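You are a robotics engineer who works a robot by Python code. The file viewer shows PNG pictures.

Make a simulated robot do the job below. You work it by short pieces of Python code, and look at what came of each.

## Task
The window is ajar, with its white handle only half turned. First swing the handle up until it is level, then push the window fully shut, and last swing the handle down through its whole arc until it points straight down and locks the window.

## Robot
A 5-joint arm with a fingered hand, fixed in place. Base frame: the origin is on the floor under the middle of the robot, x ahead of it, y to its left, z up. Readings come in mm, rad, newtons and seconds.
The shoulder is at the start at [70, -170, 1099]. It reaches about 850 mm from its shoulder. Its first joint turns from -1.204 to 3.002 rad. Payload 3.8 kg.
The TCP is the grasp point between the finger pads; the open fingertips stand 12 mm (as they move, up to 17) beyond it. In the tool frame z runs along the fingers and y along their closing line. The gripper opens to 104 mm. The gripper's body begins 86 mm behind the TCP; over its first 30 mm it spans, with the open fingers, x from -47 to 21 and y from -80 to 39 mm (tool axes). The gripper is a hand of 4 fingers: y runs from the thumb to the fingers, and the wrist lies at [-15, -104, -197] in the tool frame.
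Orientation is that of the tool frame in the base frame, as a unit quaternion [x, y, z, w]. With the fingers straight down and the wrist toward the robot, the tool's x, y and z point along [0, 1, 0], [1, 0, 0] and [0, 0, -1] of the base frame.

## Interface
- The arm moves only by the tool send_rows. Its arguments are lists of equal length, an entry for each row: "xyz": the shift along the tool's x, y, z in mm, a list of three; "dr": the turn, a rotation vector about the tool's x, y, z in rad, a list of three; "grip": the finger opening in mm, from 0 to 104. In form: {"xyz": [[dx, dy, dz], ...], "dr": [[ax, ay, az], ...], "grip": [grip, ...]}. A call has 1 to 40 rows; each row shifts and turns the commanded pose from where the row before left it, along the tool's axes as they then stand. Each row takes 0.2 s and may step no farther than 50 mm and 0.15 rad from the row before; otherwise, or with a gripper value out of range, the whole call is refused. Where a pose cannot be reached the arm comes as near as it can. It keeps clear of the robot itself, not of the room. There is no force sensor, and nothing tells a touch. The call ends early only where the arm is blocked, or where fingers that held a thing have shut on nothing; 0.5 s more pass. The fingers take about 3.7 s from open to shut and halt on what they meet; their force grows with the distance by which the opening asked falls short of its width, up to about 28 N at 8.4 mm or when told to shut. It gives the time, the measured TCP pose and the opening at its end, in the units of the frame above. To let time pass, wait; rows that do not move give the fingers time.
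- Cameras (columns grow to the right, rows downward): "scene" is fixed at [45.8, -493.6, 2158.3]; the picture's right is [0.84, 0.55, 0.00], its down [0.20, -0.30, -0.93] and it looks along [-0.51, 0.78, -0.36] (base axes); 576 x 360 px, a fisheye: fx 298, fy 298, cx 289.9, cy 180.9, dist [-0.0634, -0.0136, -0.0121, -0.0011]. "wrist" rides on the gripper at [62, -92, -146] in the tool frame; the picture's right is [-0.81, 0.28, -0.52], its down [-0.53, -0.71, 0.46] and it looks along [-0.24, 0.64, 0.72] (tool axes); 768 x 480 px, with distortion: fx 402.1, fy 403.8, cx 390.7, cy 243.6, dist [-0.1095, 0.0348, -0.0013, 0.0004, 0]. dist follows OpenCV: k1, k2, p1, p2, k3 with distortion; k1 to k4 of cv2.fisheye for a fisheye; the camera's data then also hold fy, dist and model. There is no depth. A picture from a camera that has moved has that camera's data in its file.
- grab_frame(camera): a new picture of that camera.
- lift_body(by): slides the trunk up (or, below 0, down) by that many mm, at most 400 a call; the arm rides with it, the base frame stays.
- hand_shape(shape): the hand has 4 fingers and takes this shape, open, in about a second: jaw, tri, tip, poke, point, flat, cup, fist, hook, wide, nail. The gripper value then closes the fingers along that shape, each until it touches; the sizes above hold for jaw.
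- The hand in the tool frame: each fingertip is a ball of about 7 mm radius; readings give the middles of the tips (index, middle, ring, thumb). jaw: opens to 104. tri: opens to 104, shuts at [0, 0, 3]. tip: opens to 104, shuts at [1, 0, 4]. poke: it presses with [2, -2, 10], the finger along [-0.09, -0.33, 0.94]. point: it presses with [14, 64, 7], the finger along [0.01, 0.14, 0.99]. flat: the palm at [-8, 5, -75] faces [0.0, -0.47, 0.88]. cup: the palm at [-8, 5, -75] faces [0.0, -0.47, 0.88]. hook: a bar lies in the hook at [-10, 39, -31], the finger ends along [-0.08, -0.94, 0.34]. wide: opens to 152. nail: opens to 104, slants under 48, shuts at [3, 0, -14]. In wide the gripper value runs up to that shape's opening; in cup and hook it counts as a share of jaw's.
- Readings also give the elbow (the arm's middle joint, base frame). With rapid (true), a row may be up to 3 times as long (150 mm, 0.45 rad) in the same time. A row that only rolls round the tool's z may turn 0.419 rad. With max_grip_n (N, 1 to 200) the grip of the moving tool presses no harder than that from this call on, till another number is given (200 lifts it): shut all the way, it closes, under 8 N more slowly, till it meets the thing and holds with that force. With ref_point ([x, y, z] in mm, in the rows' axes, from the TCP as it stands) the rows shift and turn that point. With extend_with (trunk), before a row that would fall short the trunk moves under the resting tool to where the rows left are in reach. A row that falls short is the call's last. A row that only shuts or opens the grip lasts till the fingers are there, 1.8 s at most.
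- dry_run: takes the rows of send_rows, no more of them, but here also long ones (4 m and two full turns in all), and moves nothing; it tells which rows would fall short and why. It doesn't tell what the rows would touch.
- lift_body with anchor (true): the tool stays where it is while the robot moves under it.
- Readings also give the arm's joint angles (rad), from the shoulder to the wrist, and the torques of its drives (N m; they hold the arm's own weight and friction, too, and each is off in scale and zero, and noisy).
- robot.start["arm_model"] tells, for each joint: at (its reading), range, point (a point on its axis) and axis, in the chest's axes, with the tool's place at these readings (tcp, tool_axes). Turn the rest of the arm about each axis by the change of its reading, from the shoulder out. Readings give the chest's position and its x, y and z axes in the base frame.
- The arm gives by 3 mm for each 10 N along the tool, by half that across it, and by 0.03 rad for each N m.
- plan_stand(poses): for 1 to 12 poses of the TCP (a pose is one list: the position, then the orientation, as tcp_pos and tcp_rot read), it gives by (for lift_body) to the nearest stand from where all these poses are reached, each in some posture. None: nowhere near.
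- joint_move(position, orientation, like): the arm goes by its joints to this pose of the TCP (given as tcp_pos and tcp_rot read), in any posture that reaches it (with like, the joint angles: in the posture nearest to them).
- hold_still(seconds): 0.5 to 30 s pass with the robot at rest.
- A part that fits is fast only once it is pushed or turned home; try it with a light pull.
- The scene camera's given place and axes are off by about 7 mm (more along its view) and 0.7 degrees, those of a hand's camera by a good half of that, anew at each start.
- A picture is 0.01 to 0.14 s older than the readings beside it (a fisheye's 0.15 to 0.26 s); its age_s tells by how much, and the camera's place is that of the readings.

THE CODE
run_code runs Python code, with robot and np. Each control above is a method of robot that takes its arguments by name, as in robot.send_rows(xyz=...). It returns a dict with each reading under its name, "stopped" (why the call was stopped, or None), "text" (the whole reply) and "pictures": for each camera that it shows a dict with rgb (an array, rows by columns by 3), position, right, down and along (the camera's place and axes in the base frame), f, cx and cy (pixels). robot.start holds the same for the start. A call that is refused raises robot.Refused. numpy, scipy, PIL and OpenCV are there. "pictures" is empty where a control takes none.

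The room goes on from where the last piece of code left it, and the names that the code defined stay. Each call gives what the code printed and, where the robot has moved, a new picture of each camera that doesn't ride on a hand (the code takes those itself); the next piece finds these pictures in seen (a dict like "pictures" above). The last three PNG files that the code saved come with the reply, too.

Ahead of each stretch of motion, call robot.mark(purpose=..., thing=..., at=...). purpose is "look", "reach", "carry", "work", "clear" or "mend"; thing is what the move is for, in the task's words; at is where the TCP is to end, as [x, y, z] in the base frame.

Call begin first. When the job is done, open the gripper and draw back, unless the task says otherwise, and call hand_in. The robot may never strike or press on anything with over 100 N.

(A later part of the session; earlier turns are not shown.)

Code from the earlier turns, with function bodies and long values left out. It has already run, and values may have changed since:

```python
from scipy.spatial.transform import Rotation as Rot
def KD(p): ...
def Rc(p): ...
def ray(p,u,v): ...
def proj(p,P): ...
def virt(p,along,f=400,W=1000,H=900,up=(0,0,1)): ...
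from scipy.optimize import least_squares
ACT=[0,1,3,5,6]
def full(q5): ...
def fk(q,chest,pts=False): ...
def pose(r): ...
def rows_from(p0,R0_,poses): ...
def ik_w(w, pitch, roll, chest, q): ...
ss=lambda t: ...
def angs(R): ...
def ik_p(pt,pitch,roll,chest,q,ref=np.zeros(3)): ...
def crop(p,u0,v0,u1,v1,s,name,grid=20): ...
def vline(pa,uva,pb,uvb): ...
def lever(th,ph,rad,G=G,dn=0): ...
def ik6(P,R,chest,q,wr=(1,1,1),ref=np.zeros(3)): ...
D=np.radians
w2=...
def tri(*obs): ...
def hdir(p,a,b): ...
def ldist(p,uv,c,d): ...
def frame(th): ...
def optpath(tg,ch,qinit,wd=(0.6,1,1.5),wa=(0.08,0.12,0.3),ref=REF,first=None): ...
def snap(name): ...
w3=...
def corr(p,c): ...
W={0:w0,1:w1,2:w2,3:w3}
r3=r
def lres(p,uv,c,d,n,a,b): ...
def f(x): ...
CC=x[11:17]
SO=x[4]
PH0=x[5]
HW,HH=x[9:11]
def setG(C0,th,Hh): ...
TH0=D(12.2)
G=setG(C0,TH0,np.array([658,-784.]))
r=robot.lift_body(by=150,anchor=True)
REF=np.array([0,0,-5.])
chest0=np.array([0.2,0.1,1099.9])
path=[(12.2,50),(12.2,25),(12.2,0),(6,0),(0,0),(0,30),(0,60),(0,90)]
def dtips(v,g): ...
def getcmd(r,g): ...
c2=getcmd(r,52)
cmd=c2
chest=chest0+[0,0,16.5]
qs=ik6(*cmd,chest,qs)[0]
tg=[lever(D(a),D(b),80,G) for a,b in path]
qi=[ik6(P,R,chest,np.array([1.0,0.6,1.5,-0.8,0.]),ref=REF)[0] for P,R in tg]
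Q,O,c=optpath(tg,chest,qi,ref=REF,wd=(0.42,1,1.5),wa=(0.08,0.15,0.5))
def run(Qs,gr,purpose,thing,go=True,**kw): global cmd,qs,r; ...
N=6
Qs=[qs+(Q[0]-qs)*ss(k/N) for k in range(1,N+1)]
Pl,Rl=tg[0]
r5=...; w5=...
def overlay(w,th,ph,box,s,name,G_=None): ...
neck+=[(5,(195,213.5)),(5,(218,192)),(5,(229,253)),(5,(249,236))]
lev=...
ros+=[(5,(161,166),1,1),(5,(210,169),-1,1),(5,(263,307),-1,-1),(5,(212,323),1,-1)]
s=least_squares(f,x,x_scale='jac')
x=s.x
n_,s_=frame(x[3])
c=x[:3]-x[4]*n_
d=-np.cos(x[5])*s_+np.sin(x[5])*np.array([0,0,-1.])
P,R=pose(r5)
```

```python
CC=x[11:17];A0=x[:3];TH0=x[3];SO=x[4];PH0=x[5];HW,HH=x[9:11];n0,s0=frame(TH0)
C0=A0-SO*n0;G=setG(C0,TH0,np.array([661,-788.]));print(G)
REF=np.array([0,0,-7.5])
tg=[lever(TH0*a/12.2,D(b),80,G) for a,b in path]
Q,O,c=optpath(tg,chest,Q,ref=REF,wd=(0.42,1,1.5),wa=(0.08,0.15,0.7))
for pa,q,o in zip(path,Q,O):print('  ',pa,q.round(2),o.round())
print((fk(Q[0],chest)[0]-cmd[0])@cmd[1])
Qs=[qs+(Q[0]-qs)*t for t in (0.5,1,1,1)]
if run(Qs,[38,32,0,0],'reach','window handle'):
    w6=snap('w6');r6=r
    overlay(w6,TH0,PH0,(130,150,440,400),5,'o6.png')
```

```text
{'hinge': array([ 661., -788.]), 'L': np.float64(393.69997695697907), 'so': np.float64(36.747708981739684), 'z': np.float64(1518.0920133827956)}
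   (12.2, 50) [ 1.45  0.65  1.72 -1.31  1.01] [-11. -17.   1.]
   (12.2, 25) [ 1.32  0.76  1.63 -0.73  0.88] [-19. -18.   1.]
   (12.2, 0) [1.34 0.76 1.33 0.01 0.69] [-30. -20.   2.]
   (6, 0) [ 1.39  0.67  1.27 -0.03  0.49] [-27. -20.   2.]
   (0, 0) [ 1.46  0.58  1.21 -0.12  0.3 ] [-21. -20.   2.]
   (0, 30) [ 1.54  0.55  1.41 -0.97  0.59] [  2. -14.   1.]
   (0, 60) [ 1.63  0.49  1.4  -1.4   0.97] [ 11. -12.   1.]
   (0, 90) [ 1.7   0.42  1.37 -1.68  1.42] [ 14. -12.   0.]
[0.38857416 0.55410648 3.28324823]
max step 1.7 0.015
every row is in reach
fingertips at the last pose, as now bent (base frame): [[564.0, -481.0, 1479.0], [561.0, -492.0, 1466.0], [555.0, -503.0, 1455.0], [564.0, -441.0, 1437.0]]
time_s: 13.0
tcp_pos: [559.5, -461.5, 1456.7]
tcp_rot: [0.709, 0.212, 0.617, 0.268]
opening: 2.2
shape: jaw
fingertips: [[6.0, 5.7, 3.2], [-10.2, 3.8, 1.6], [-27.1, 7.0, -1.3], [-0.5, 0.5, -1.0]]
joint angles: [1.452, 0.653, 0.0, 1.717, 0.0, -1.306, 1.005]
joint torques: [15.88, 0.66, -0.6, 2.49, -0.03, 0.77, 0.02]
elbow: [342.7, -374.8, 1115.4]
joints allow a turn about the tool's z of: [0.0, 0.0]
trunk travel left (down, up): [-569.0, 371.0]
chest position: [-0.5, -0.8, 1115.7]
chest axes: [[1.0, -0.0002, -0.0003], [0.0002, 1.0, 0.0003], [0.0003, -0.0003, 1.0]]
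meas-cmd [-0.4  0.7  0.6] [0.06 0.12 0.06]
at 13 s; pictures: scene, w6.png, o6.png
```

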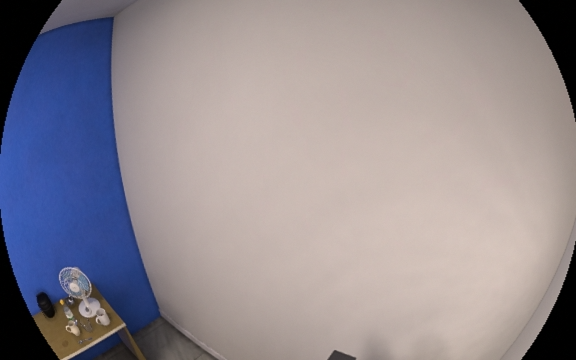

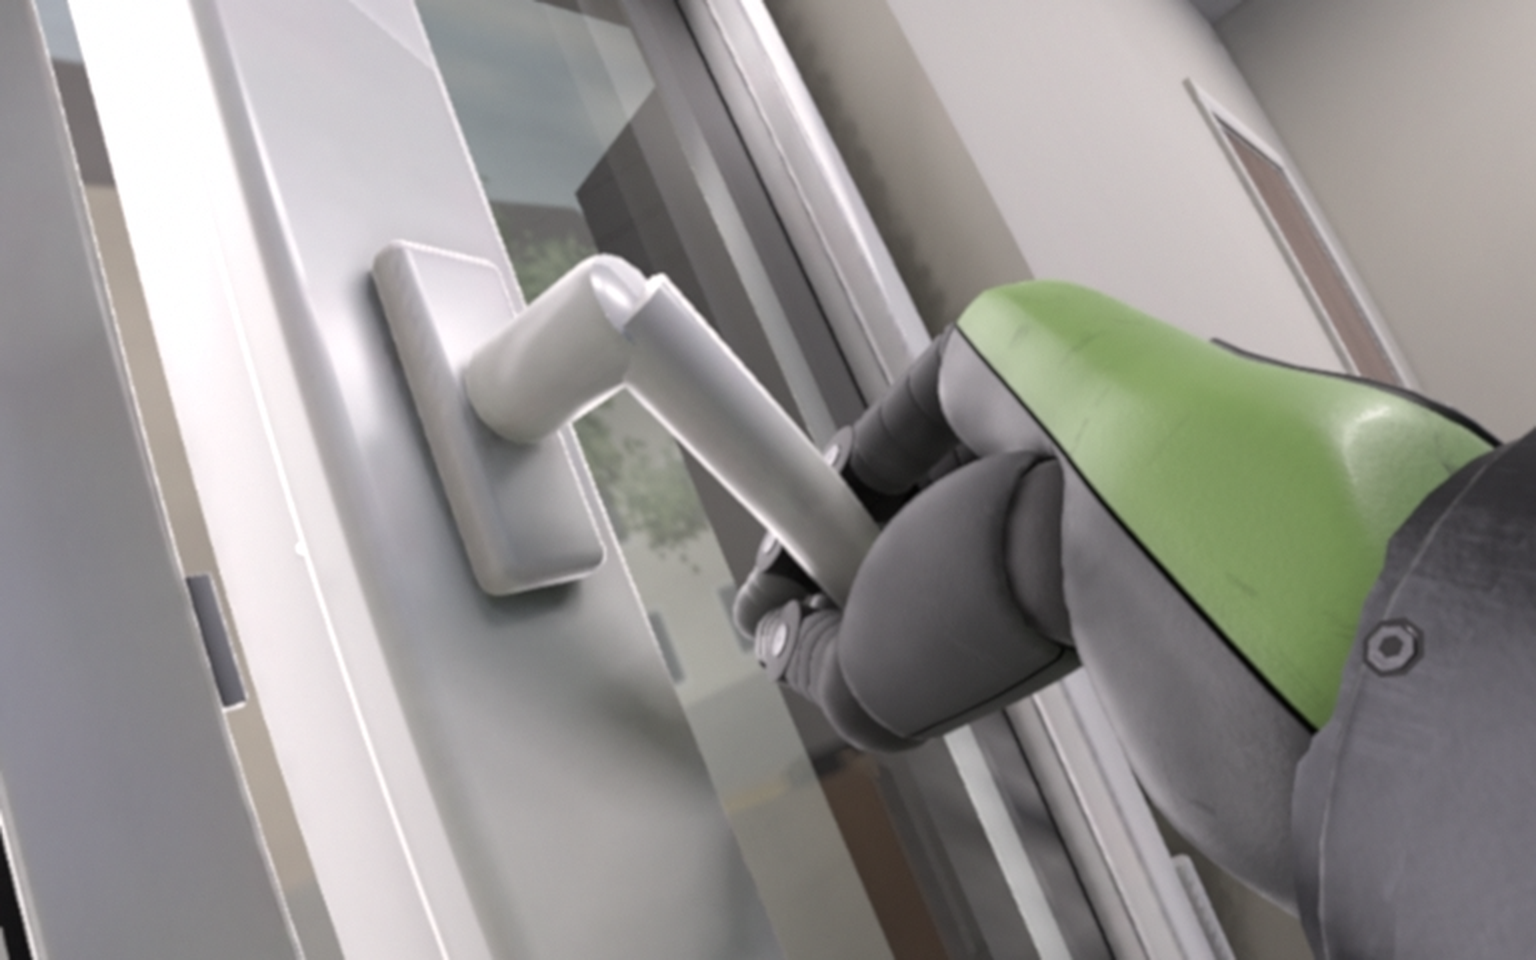

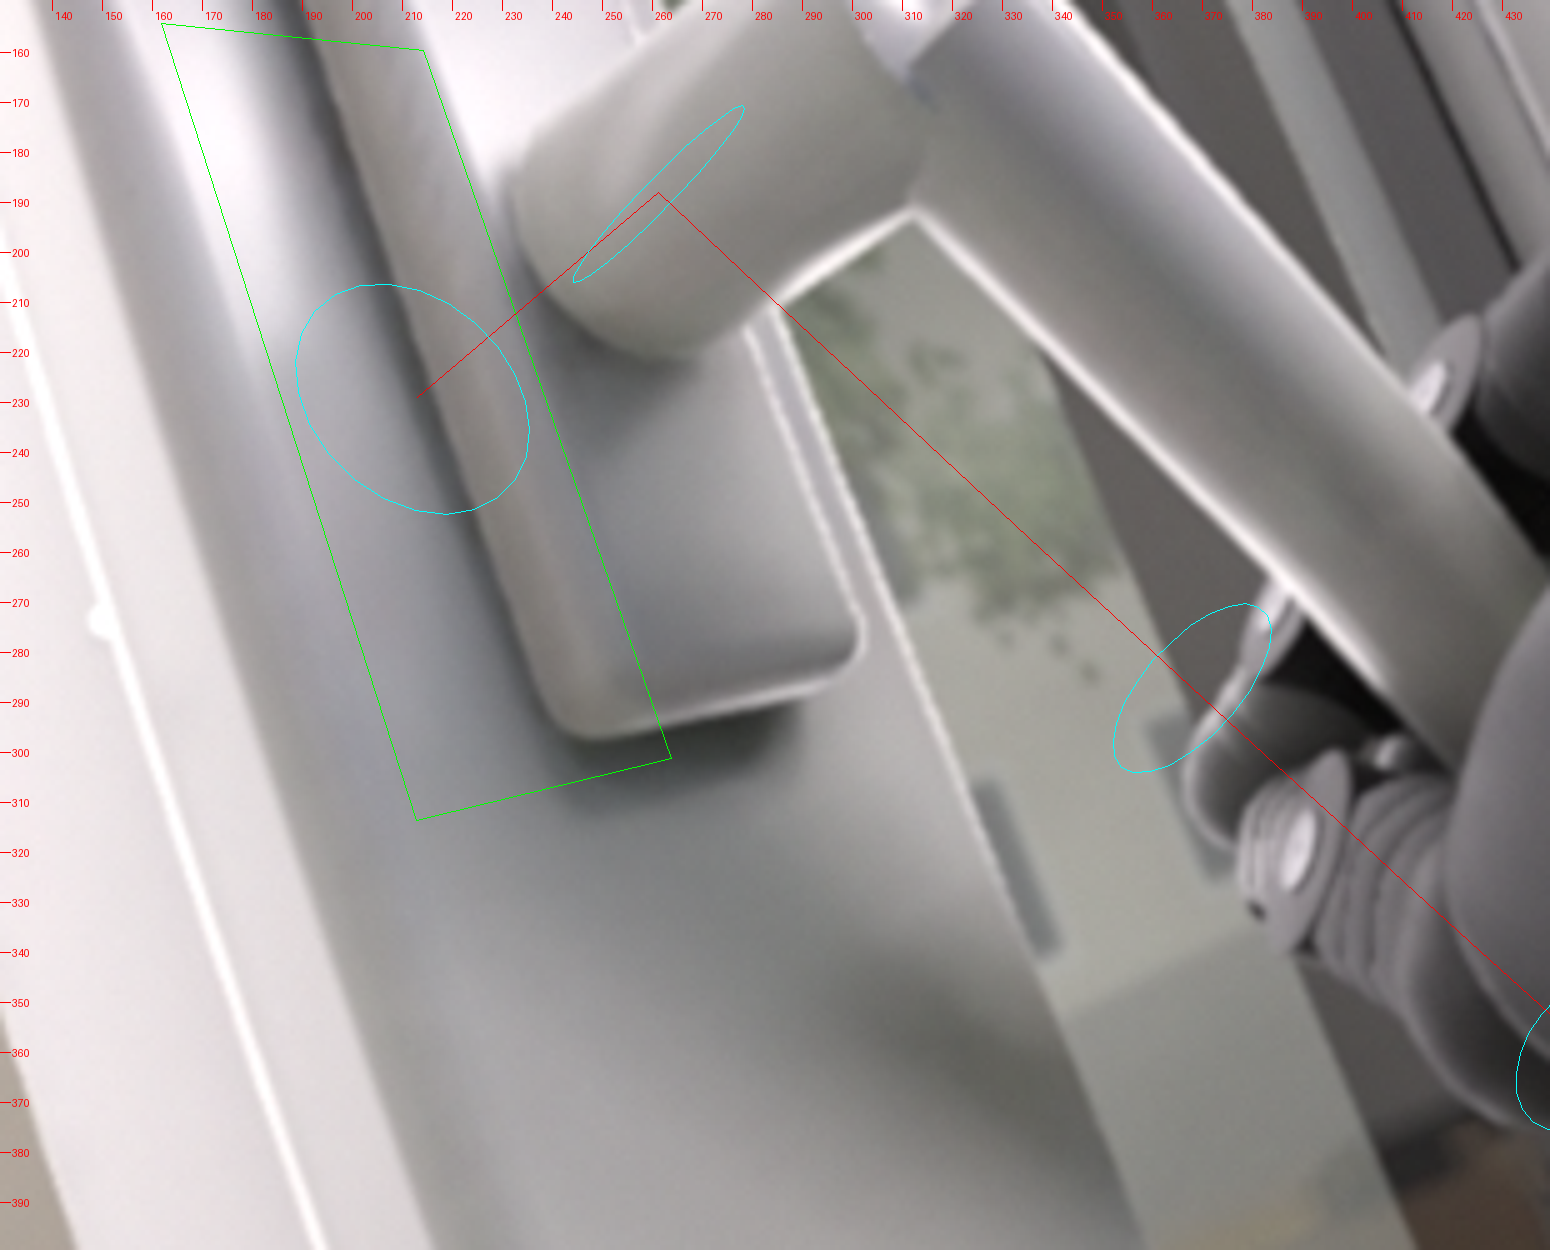

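```python
crop(w6,180,110,360,305,6,'c6.png',10)
def fitstate(w,neck,lev,ros,th,ph,free=False,G_=None):
    G_=G_ or G
    p=corr(w,CC)
    def f(x):
        th,ph=x[:2];c,Rl=lever(th,ph,0,G_);c=c+x[2:5];n,s=frame(th);A=c+SO*n;d=-Rl[:,0]
        o=[(abs(ldist(p,uv,A,n))-10.6)/.5 for uv in neck]+[lres(p,uv,c,d,n,8.5,9.2)/.5 for uv in lev]
        for uv,i,j in ros:o+=list((proj(p,A+i*HW*s+[0,0,j*HH])[0]-uv)/2)
        return np.r_[o,x[2:5]/(20 if free else 1.0)]
    s=least_squares(f,[th,ph,0,0,0],x_scale='jac');print('th,ph',np.degrees(s.x[:2]).round(2),'off',s.x[2:].round(1),'res',s.fun.round(1));return s.x
n6=[(240,171),(265,151),(286,210),(310,194)]
l6=[(314,194),(350,230),(386,265),(420,303),(345,150),(380,190),(411,226),(438,259)]
ro6=[((199,120),1,1),((249,134),-1,1),((303,282),-1,-1),((253,294),1,-1)]
x6=fitstate(w6,n6,l6,ro6,D(16),D(50));fitstate(w6,n6,l6,ro6,D(16),D(50),True)
P,R=pose(r6)
for L in (0,74,80,91,107,120):print(L,((lever(x6[0],x6[1],L,G)[0]+x6[2:]-P)@R).round(1))
def toolpt(w,rr,uv,xt):
    P,R=pose(rr);p=corr(w,CC);o=(p['position']-P)@R;d=ray(p,*uv)@R;return (o+d*(xt-o[0])/d[0]).round()
for n,uv,xt in [('thumb IP',(389,320),8),('idx DIP',(385,273),13),('idx PIP',(416,228),15),('thumb MCP',(440,350),2),('thumb base',(520,260),10)]:print(n,toolpt(w6,r6,uv,xt))
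```

```text
th,ph [15.94 48.68] off [-0.  -0.1 -0.8] res [ 0.8  0.5 -0.5 -0.2  0.4 -0.1 -1.2  0.7  0.3  0.5  0.4 -0.6 -1.4 -0.5
 -1.1 -1.5 -0.1 -0.2  1.  -1.6 -0.  -0.1 -0.8]
th,ph [15.49 49.09] off [-3.3 -0.8 -1. ] res [ 0.9  0.4 -0.7 -0.3  0.3 -0.2 -1.3  0.6  0.3  0.4  0.2 -0.8 -1.5 -0.5
 -1.  -1.6  0.1 -0.1  1.  -1.3 -0.2 -0.  -0.1]
0 [ 66.3   8.  -52.2]
74 [ -3.7   8.  -28.1]
80 [ -9.3   8.  -26.2]
91 [-19.7   8.  -22.6]
107 [-34.9   8.  -17.4]
120 [-47.1   7.9 -13.1]
thumb IP [  8. -14. -22.]
idx DIP [ 13.  12. -12.]
idx PIP [ 15.  24. -35.]
thumb MCP [  2. -34. -55.]
thumb base [ 10. -26. -95.]
at 13 s; pictures: c6.png
```

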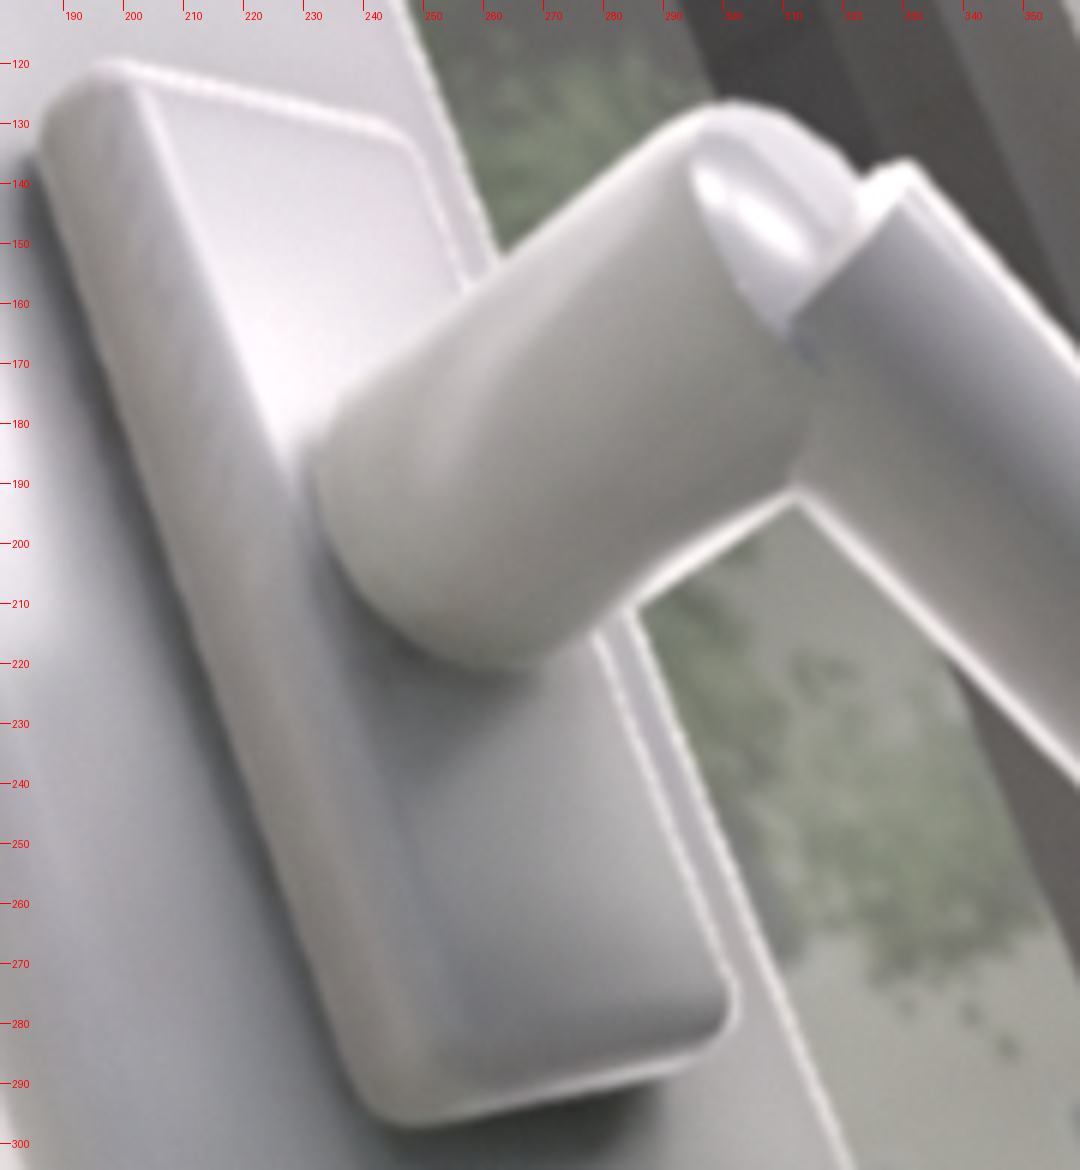

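```python
TH1,PH1=x6[0],x6[1]
G['z']-=0.5
REF=np.array([0,1,4.]);RAD=84
t1=np.degrees(TH1)
path=[(t1,np.degrees(PH1)),(t1,25),(t1,0),(8,0),(0,0),(0,15),(0,30),(0,60),(0,90)]
tg=[lever(D(a),D(b),RAD,G) for a,b in path]
qi=[ik6(P,R,chest,np.array([1.3,0.6,1.5,-0.8,0.5]),ref=REF)[0] for P,R in tg]
for wa in ((0.08,0.15,0.7),(0.1,0.25,0.7)):
    Q,O,c=optpath(tg,chest,qi,ref=REF,wd=(0.45,1,1.5),wa=wa);print(wa)
    for pa,q,o in zip(path,Q,O):print('  ',np.round(pa),q.round(2),o.round())
print(qs)
```

```text
(0.08, 0.15, 0.7)
   [16. 49.] [ 1.33  0.77  1.84 -1.24  1.17] [-20. -15.   1.]
   [16. 25.] [ 1.21  0.9   1.7  -0.65  1.12] [-23. -16.   1.]
   [16.  0.] [1.27 0.87 1.36 0.08 0.9 ] [-32. -17.   1.]
   [8 0] [1.33 0.73 1.3  0.05 0.63] [-30. -17.   2.]
   [0 0] [ 1.41  0.62  1.21 -0.01  0.38] [-25. -17.   2.]
   [ 0 15] [ 1.41  0.61  1.42 -0.54  0.52] [-12. -14.   1.]
   [ 0 30] [ 1.47  0.58  1.48 -0.91  0.66] [ -2. -12.   1.]
   [ 0 60] [ 1.57  0.51  1.49 -1.39  1.02] [  9. -10.   0.]
   [ 0 90] [ 1.66  0.43  1.46 -1.69  1.45] [ 13. -10.   0.]
(0.1, 0.25, 0.7)
   [16. 49.] [ 1.26  0.82  1.86 -1.14  1.32] [-22.  -9.   1.]
   [16. 25.] [ 1.17  0.93  1.67 -0.54  1.25] [-24. -10.   1.]
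   [16.  0.] [1.29 0.85 1.28 0.22 0.98] [-35. -11.   2.]
   [8 0] [1.35 0.73 1.22 0.2  0.72] [-34. -12.   2.]
   [0 0] [1.42 0.62 1.12 0.17 0.47] [-30. -12.   3.]
   [ 0 15] [ 1.38  0.64  1.39 -0.4   0.63] [-16.  -9.   1.]
   [ 0 30] [ 1.41  0.61  1.49 -0.78  0.78] [-7. -7.  1.]
   [ 0 60] [ 1.5   0.53  1.55 -1.3   1.11] [ 6. -5.  1.]
   [ 0 90] [ 1.59  0.44  1.53 -1.63  1.52] [12. -5.  0.]
[ 1.44694189  0.65437564  1.72069862 -1.30645079  1.00600694]
at 13 s; pictures: none, as the robot has not moved
```

```python
WA=(0.09,0.19,0.7);WD=(0.45,1,1.5)
Q,O,c=optpath(tg,chest,qi,ref=REF,wd=WD,wa=WA)
for pa,q,o in zip(path,Q,O):print('  ',np.round(pa),q.round(2),o.round())
N=5
Qs=[qs.copy()]+[qs+(Q[0]-qs)*ss(k/N) for k in range(1,N+1)]+[Q[0]]
for q in Qs:
    P,R=fk(q,chest);print(((tg[0][0]-P)@R).round(1))
if run(Qs,[32,35,35,35,35,30,9],'mend','window handle'):
    w7=snap('w7');r7=r
    overlay(w7,TH1,PH1,(130,150,440,400),5,'o7.png')
```

```text
[16. 49.] [ 1.3   0.79  1.85 -1.19  1.24] [-21. -12.   1.]
   [16. 25.] [ 1.19  0.92  1.69 -0.6   1.18] [-24. -13.   1.]
   [16.  0.] [1.28 0.86 1.32 0.15 0.94] [-33. -14.   2.]
   [8 0] [1.34 0.73 1.27 0.12 0.67] [-32. -14.   2.]
   [0 0] [1.41 0.62 1.17 0.08 0.42] [-28. -14.   2.]
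   [ 0 15] [ 1.39  0.63  1.41 -0.47  0.57] [-14. -11.   1.]
   [ 0 30] [ 1.44  0.6   1.49 -0.85  0.72] [ -4. -10.   1.]
   [ 0 60] [ 1.54  0.52  1.52 -1.35  1.06] [ 7. -8.  0.]
   [ 0 90] [ 1.63  0.44  1.5  -1.66  1.48] [12. -7.  0.]
[-12.    8.  -25.4]
[ -9.5   6.9 -22.6]
[ -4.6   4.4 -15.6]
[-1.   2.3 -6.8]
[0.1 1.2 0.8]
[0. 1. 4.]
[0. 1. 4.]
max step 9.7 0.05
every row is in reach
fingertips at the last pose, as now bent (base frame): [[531.0, -473.0, 1462.0], [529.0, -481.0, 1449.0], [526.0, -494.0, 1437.0], [528.0, -473.0, 1453.0]]
time_s: 16.7
tcp_pos: [529.5, -470.2, 1453.2]
tcp_rot: [0.654, 0.188, 0.671, 0.294]
opening: 14.1
shape: jaw
fingertips: [[5.1, 13.2, 2.5], [-10.8, 11.4, 3.5], [-28.2, 10.1, 0.6], [0.3, -13.0, 1.8]]
joint angles: [1.302, 0.791, 0.0, 1.85, 0.0, -1.192, 1.237]
joint torques: [14.46, 4.53, -0.56, 1.72, 0.01, 1.26, 0.14]
elbow: [309.6, -409.7, 1080.2]
joints allow a turn about the tool's z of: [0.0, 0.0]
trunk travel left (down, up): [-569.0, 371.0]
chest position: [0.3, 1.1, 1115.3]
chest axes: [[1.0, 0.0002, -0.0003], [-0.0002, 1.0, -0.0003], [0.0003, 0.0003, 1.0]]
meas-cmd [ 0.6  1.4 -0.4] [ 0.07  0.13 -0.05]
at 17 s; pictures: scene, w7.png, o7.png
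```

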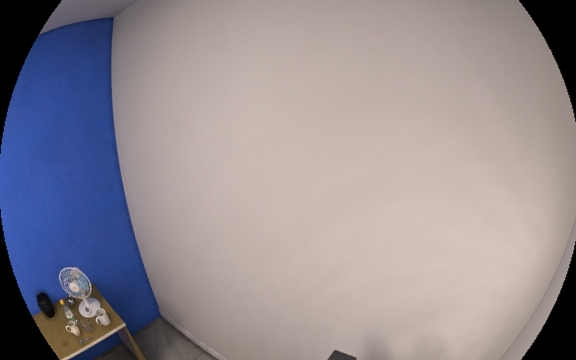

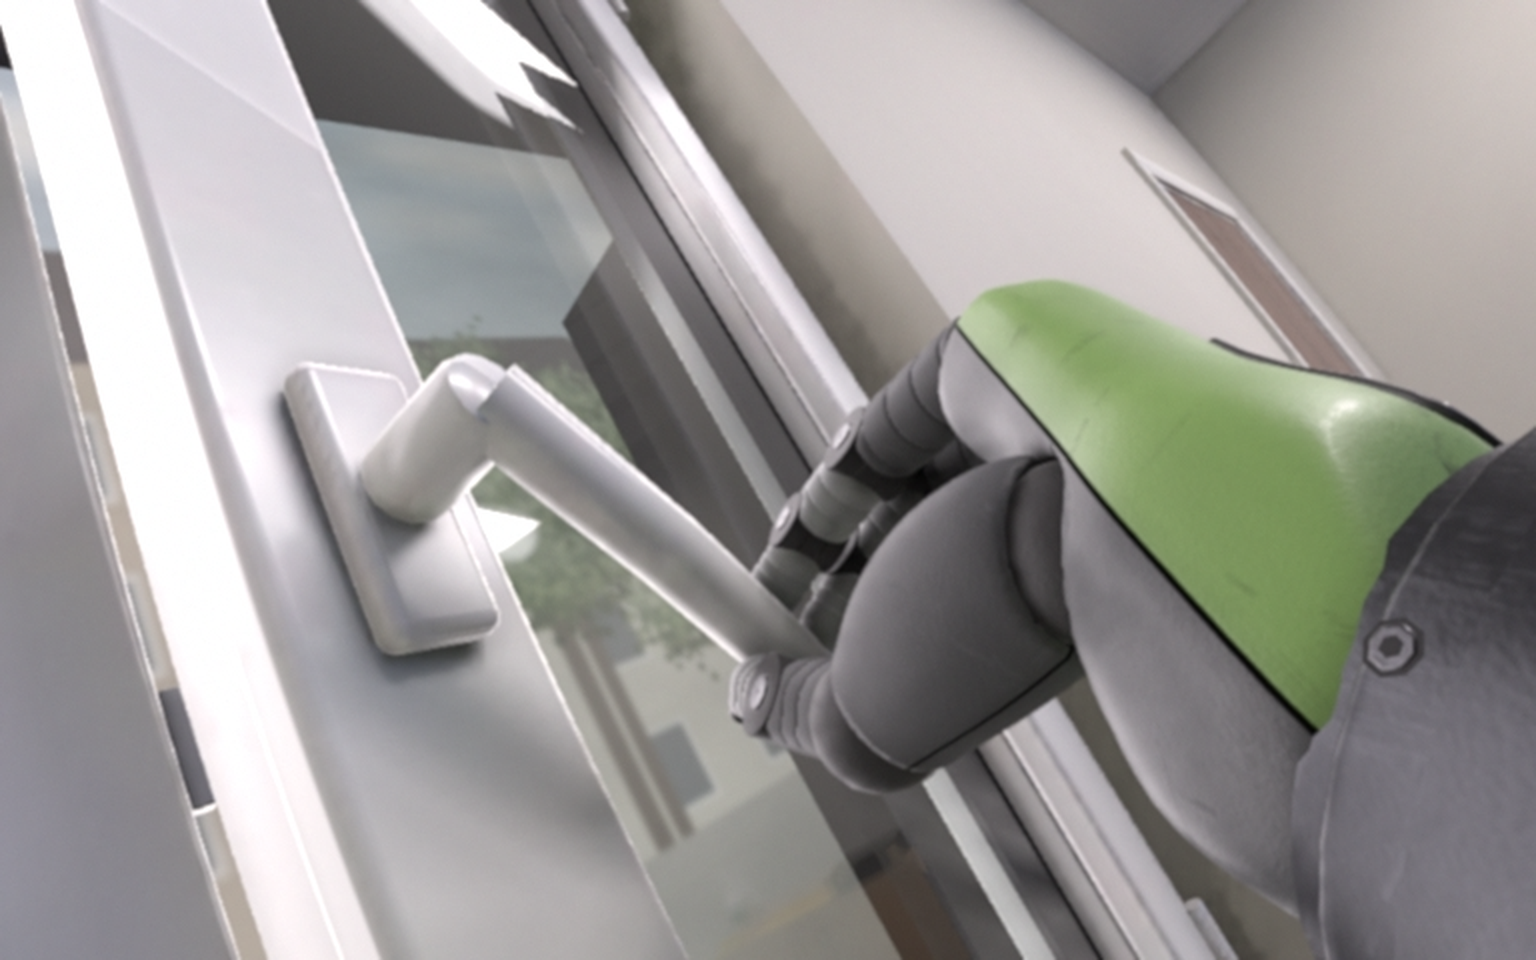

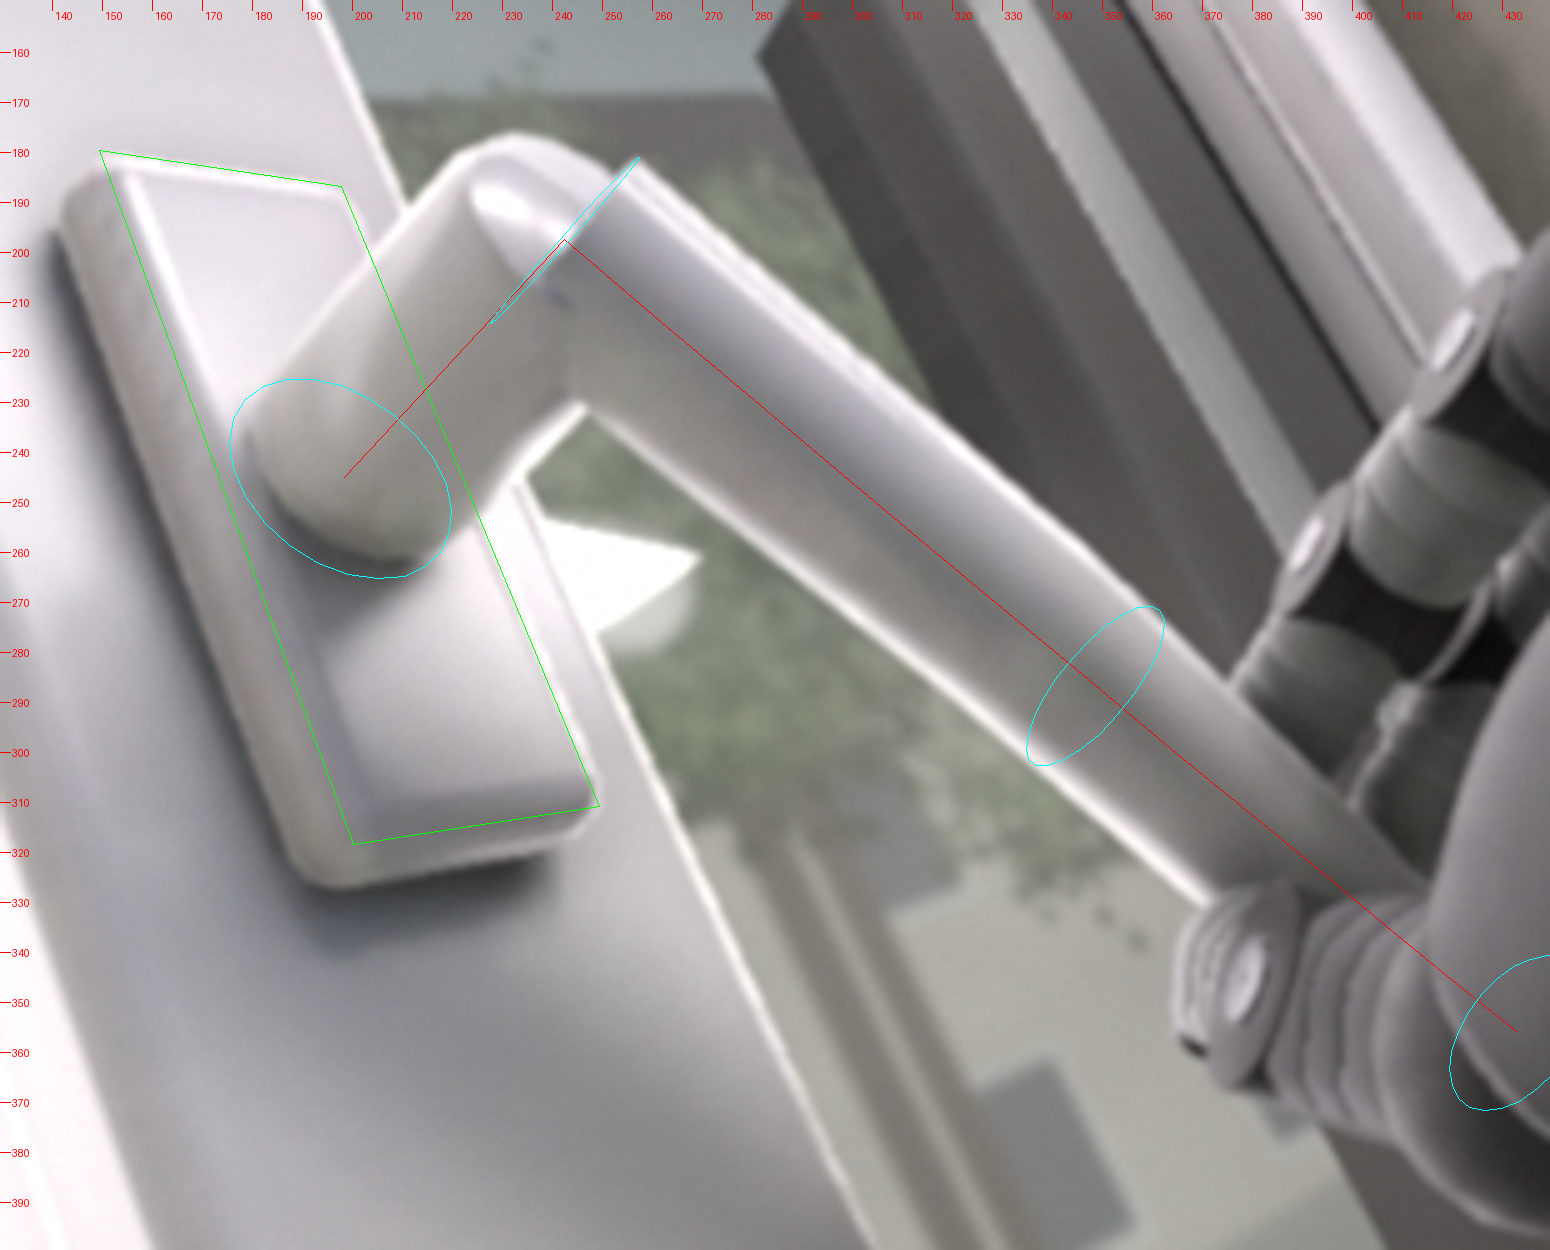

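```python
from scipy.interpolate import PchipInterpolator
def dense(keys_t,keys_Q,ts,tgf,ref):
    I=PchipInterpolator(keys_t,np.array(keys_Q),axis=0);out=[]
    Ok=[Rot.from_matrix(tgf(t)[1].T@fk(q,chest)[1]).as_rotvec() for t,q in zip(keys_t,keys_Q)]
    IO=PchipInterpolator(keys_t,np.array(Ok),axis=0)
    for t in ts:
        P,R=tgf(t);rf=ref(t) if callable(ref) else ref
        q,e,o=ik6(P,R@Rot.from_rotvec(IO(t)).as_matrix(),chest,I(t),wr=(0.5,1,1.5),ref=rf)
        out.append(q);print(round(t,2),q.round(2),round(e,2),np.degrees(Rot.from_matrix(R.T@fk(q,chest)[1]).as_rotvec()).round(1),P.round())
    return out
N=12
tgf=lambda t:lever(TH1,PH1*(1-t),RAD,G)
Qs=dense([0,1-D(25)/PH1,1],Q[:3],[ss(k/N) for k in range(1,N+1)],tgf,REF)
if run(Qs,5.5,'work','window handle'):
    w8=snap('w8');r8=r
    overlay(w8,TH1,0,(130,150,440,400),5,'o8.png')
```

```text
0.02 [ 1.29  0.8   1.85 -1.17  1.24] 0.0 [-20.9 -12.3   0.8] [ 533. -474. 1455.]
0.07 [ 1.27  0.82  1.84 -1.1   1.24] 0.0 [-21.3 -12.4   0.8] [ 534. -477. 1458.]
0.16 [ 1.25  0.84  1.82 -1.01  1.23] 0.0 [-21.9 -12.5   0.8] [ 535. -480. 1462.]
0.26 [ 1.22  0.87  1.78 -0.88  1.23] 0.0 [-22.6 -12.7   0.9] [ 536. -485. 1468.]
0.38 [ 1.2   0.9   1.74 -0.74  1.21] 0.0 [-23.2 -12.8   1. ] [ 537. -489. 1475.]
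0.5 [ 1.19  0.92  1.68 -0.58  1.18] 0.0 [-24.  -13.1   1.1] [ 539. -493. 1483.]
0.62 [ 1.19  0.92  1.62 -0.42  1.14] 0.0 [-25.  -13.3   1.3] [ 539. -496. 1491.]
0.74 [ 1.2   0.92  1.54 -0.26  1.09] 0.0 [-26.6 -13.6   1.4] [ 540. -498. 1499.]
0.84 [ 1.22  0.9   1.47 -0.11  1.03] 0.0 [-28.6 -13.8   1.6] [ 540. -500. 1506.]
0.93 [1.25 0.88 1.4  0.02 0.99] 0.0 [-30.8 -14.1   1.6] [ 541. -500. 1512.]
0.98 [1.27 0.87 1.35 0.11 0.95] 0.0 [-32.6 -14.3   1.7] [ 541. -500. 1516.]
1.0 [1.28 0.86 1.32 0.15 0.94] 0.0 [-33.3 -14.4   1.7] [ 541. -500. 1518.]
max step 8.7 0.106
every row is in reach
fingertips at the last pose, as now bent (base frame): [[534.0, -497.0, 1527.0], [535.0, -513.0, 1525.0], [534.0, -529.0, 1520.0], [546.0, -499.0, 1505.0]]
time_s: 19.6
tcp_pos: [545.6, -498.5, 1503.3]
tcp_rot: [0.37, 0.324, 0.647, 0.582]
opening: 11.6
shape: jaw
fingertips: [[5.5, -1.9, -1.0], [-11.9, 4.6, -0.4], [-28.2, 8.6, 0.9], [6.7, -24.5, 4.6]]
joint angles: [1.251, 0.874, 0.0, 1.346, 0.0, 0.127, 0.955]
joint torques: [29.56, 9.21, -0.59, 5.85, -0.02, 0.68, -0.09]
elbow: [286.1, -429.1, 1072.6]
joints allow a turn about the tool's z of: [0.0, 0.0]
trunk travel left (down, up): [-569.0, 371.0]
chest position: [3.8, -0.8, 1115.6]
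chest axes: [[1.0, 0.0002, -0.0029], [-0.0002, 1.0, 0.0004], [0.0029, -0.0004, 1.0]]
meas-cmd [  7.8   1.6 -11.3] [ 1.61 -0.08  0.14]
at 20 s; pictures: scene, w8.png, o8.png
```

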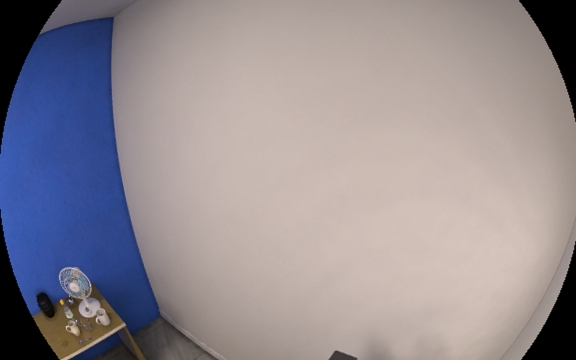

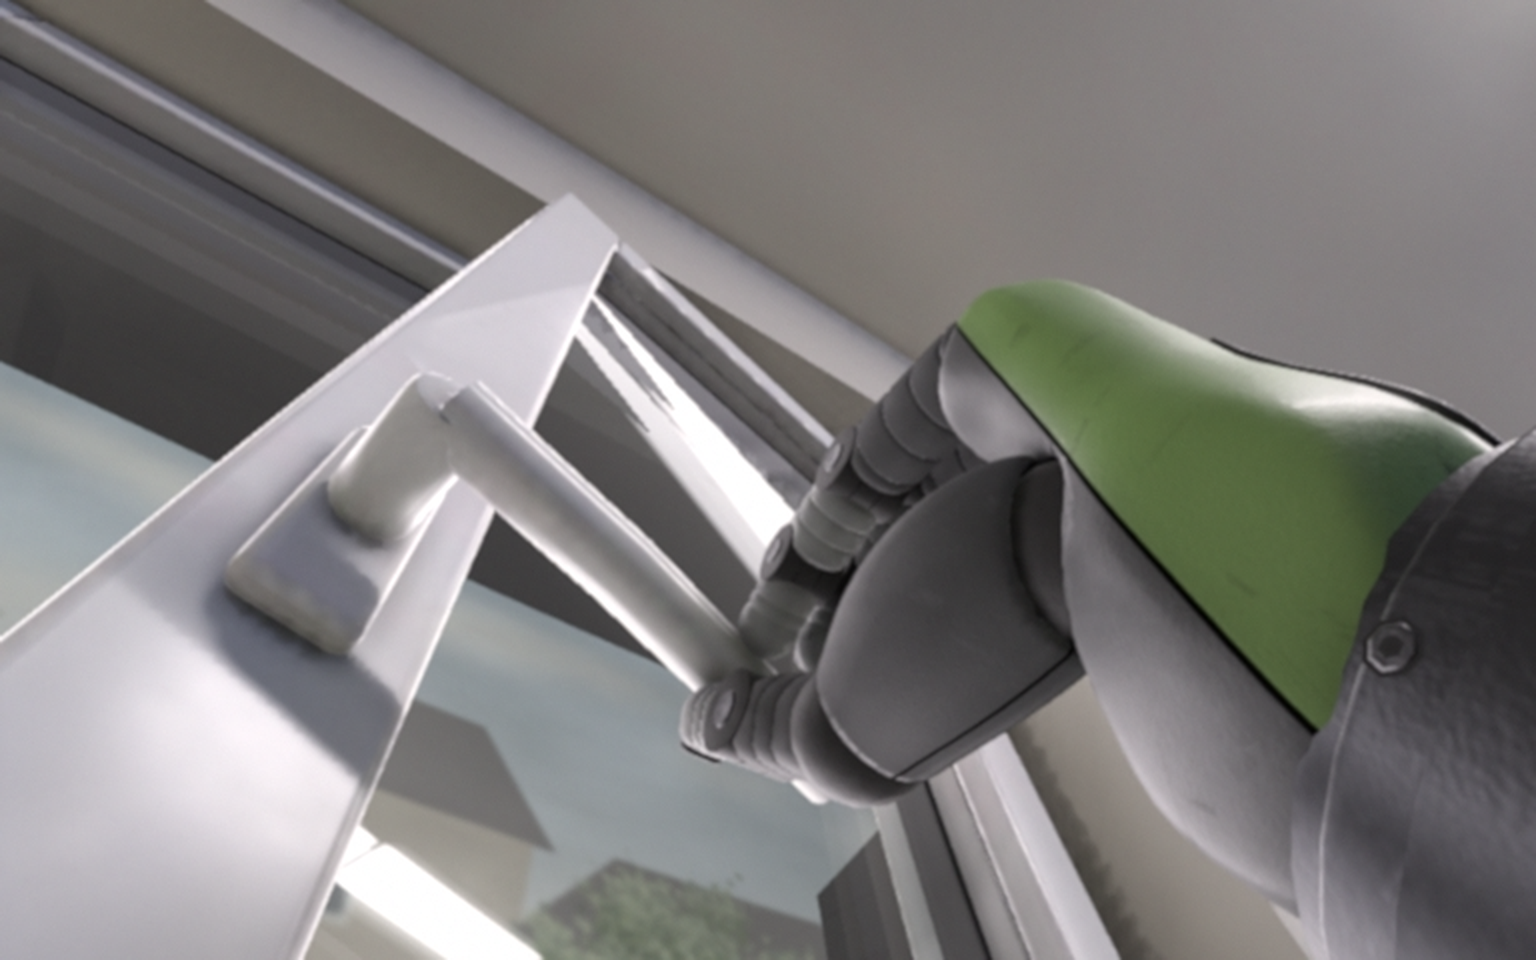

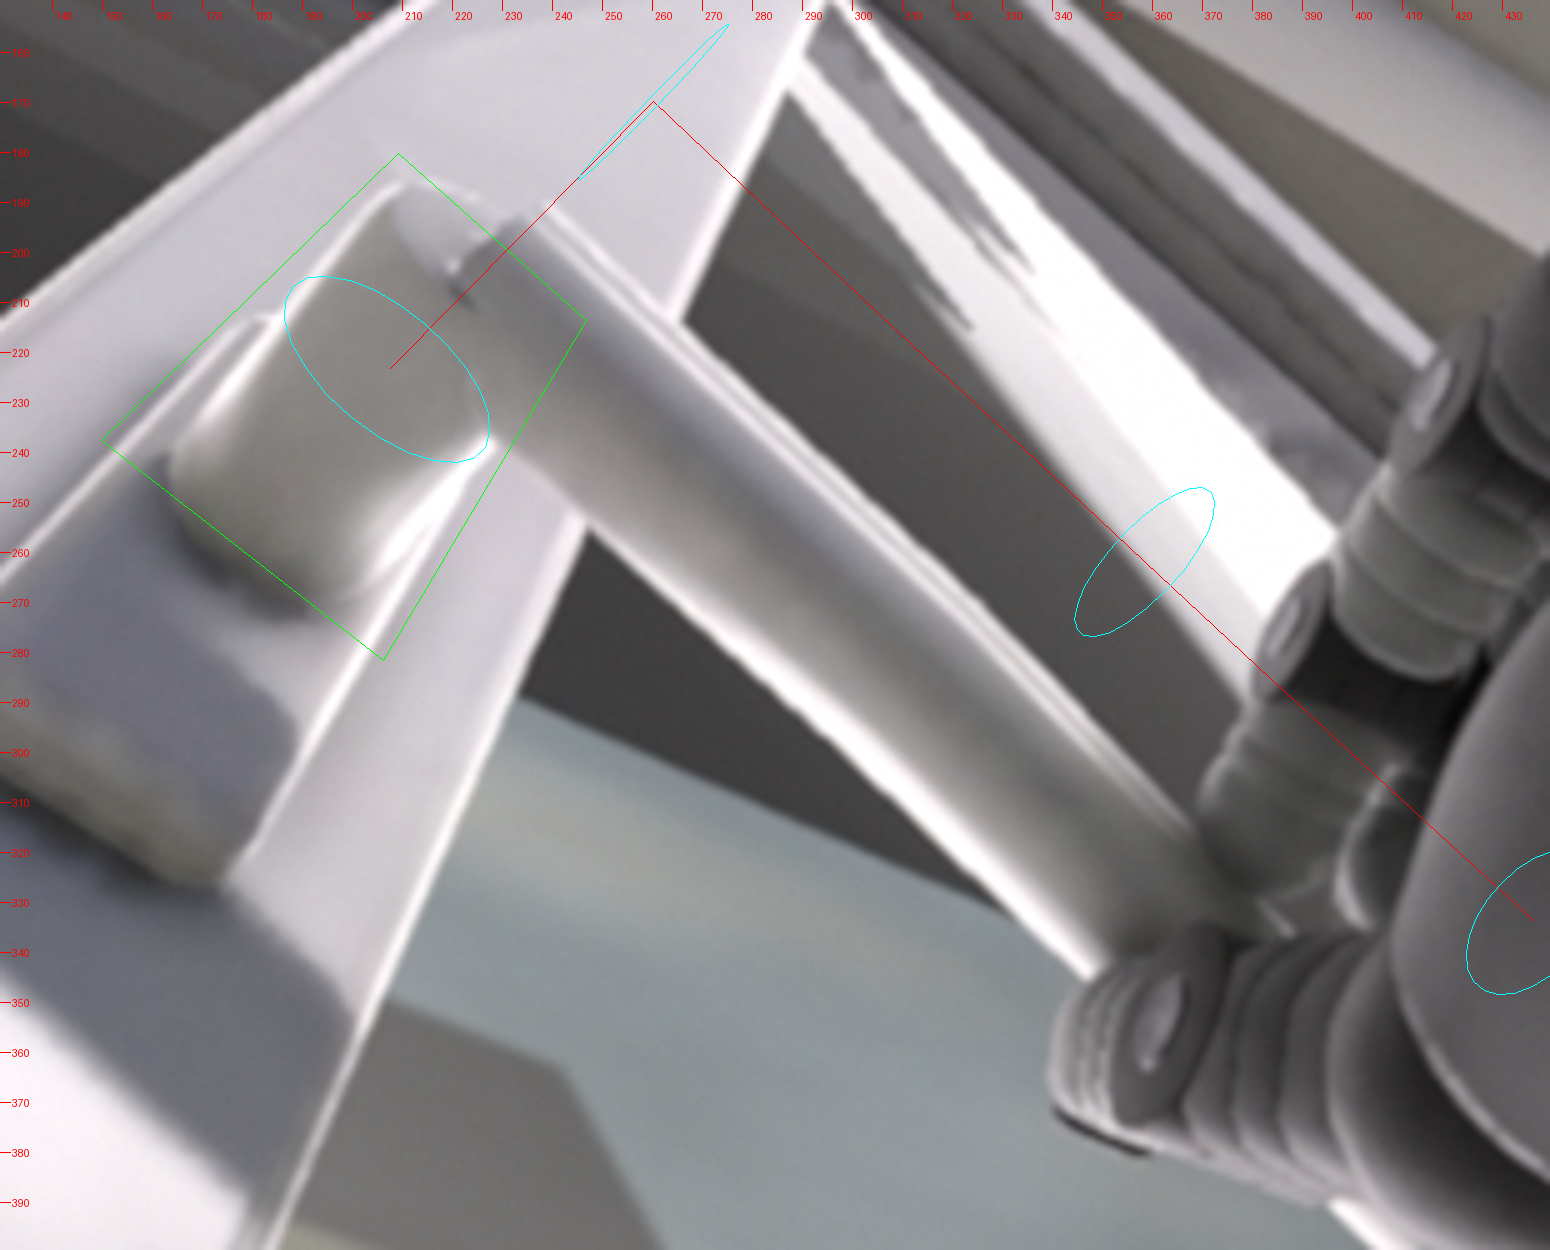

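```python
crop(w8,100,170,280,340,6,'c8.png',10)
n8=[(168,233),(185,212),(200,194),(215,256),(228,239)]
l8=[(248,255),(290,293),(330,331),(347,345),(241,190),(267,214),(310,255),(345,289),(368,314)]
ro8=[((183,211),1,1),((174,325),-1,-1),((114,279),1,-1)]
x8=fitstate(w8,n8,l8,ro8,D(14),D(12));fitstate(w8,n8,l8,ro8,D(14),D(12),True)
P,R=pose(r8)
for L in (0,74,80,91,107,120):print(L,((lever(x8[0],x8[1],L,G)[0]+x8[2:]-P)@R).round(1))
overlay(w8,x8[0],x8[1],(100,150,440,400),4,'o8.png')
def jac(q):
    P,R,J=fk(q,chest,True);return np.array([np.cross(a,P-p)/1000 for p,a in J])
for rr in (r3,r5,r6,r7,r8):print(np.array(rr['joint angles'])[ACT],np.array(rr['joint torques'])[ACT])
print(jac(np.array(r8['joint angles'])[ACT]).round(3))
print('dq',qs-np.array(r8['joint angles'])[ACT])
```

```text
th,ph [12.83 12.11] off [ 0.6 -1.  -1.6] res [-0.2 -0.1 -0.2  1.1 -0.3 -0.5 -1.   0.1 -0.7  0.1  0.7  0.7  0.1 -2.2
  0.4  0.5  0.6 -3.1  1.6  0.8  0.6 -1.  -1.6]
th,ph [14.41  9.28] off [ 9.4  1.6 -4.8] res [-0.8 -0.   0.5  0.6 -1.3 -0.5 -1.   0.1 -0.7 -0.5  0.2  0.5  0.1 -2.
  0.1  0.1 -0.5 -1.9  0.3  1.   0.5  0.1 -0.2]
0 [86.3  5.  -0.7]
74 [13.8 -8.6  5.9]
80 [ 8.  -9.7  6.4]
91 [ -2.8 -11.7   7.4]
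107 [-18.5 -14.6   8.8]
120 [-31.2 -17.    9.9]
[ 1.492  0.726  1.794 -1.36   1.023] [13.1   1.7   1.35  1.08  0.07]
[ 1.438  0.663  1.735 -1.302  1.047] [14.42  1.4   2.45  1.06  0.  ]
[ 1.452  0.653  1.717 -1.306  1.005] [15.88  0.66  2.49  0.77  0.02]
[ 1.302  0.791  1.85  -1.192  1.237] [14.46  4.53  1.72  1.26  0.14]
[1.251 0.874 1.346 0.127 0.955] [29.56  9.21  5.85  0.68 -0.09]
[[-0.389  0.     0.471]
 [-0.313 -0.325  0.104]
 [-0.259  0.374  0.214]
 [-0.124  0.168  0.072]
 [-0.016  0.034  0.009]]
dq [ 0.02846439 -0.01307285 -0.02200977  0.01882645 -0.01727484]
at 20 s; pictures: c8.png, o8.png
```

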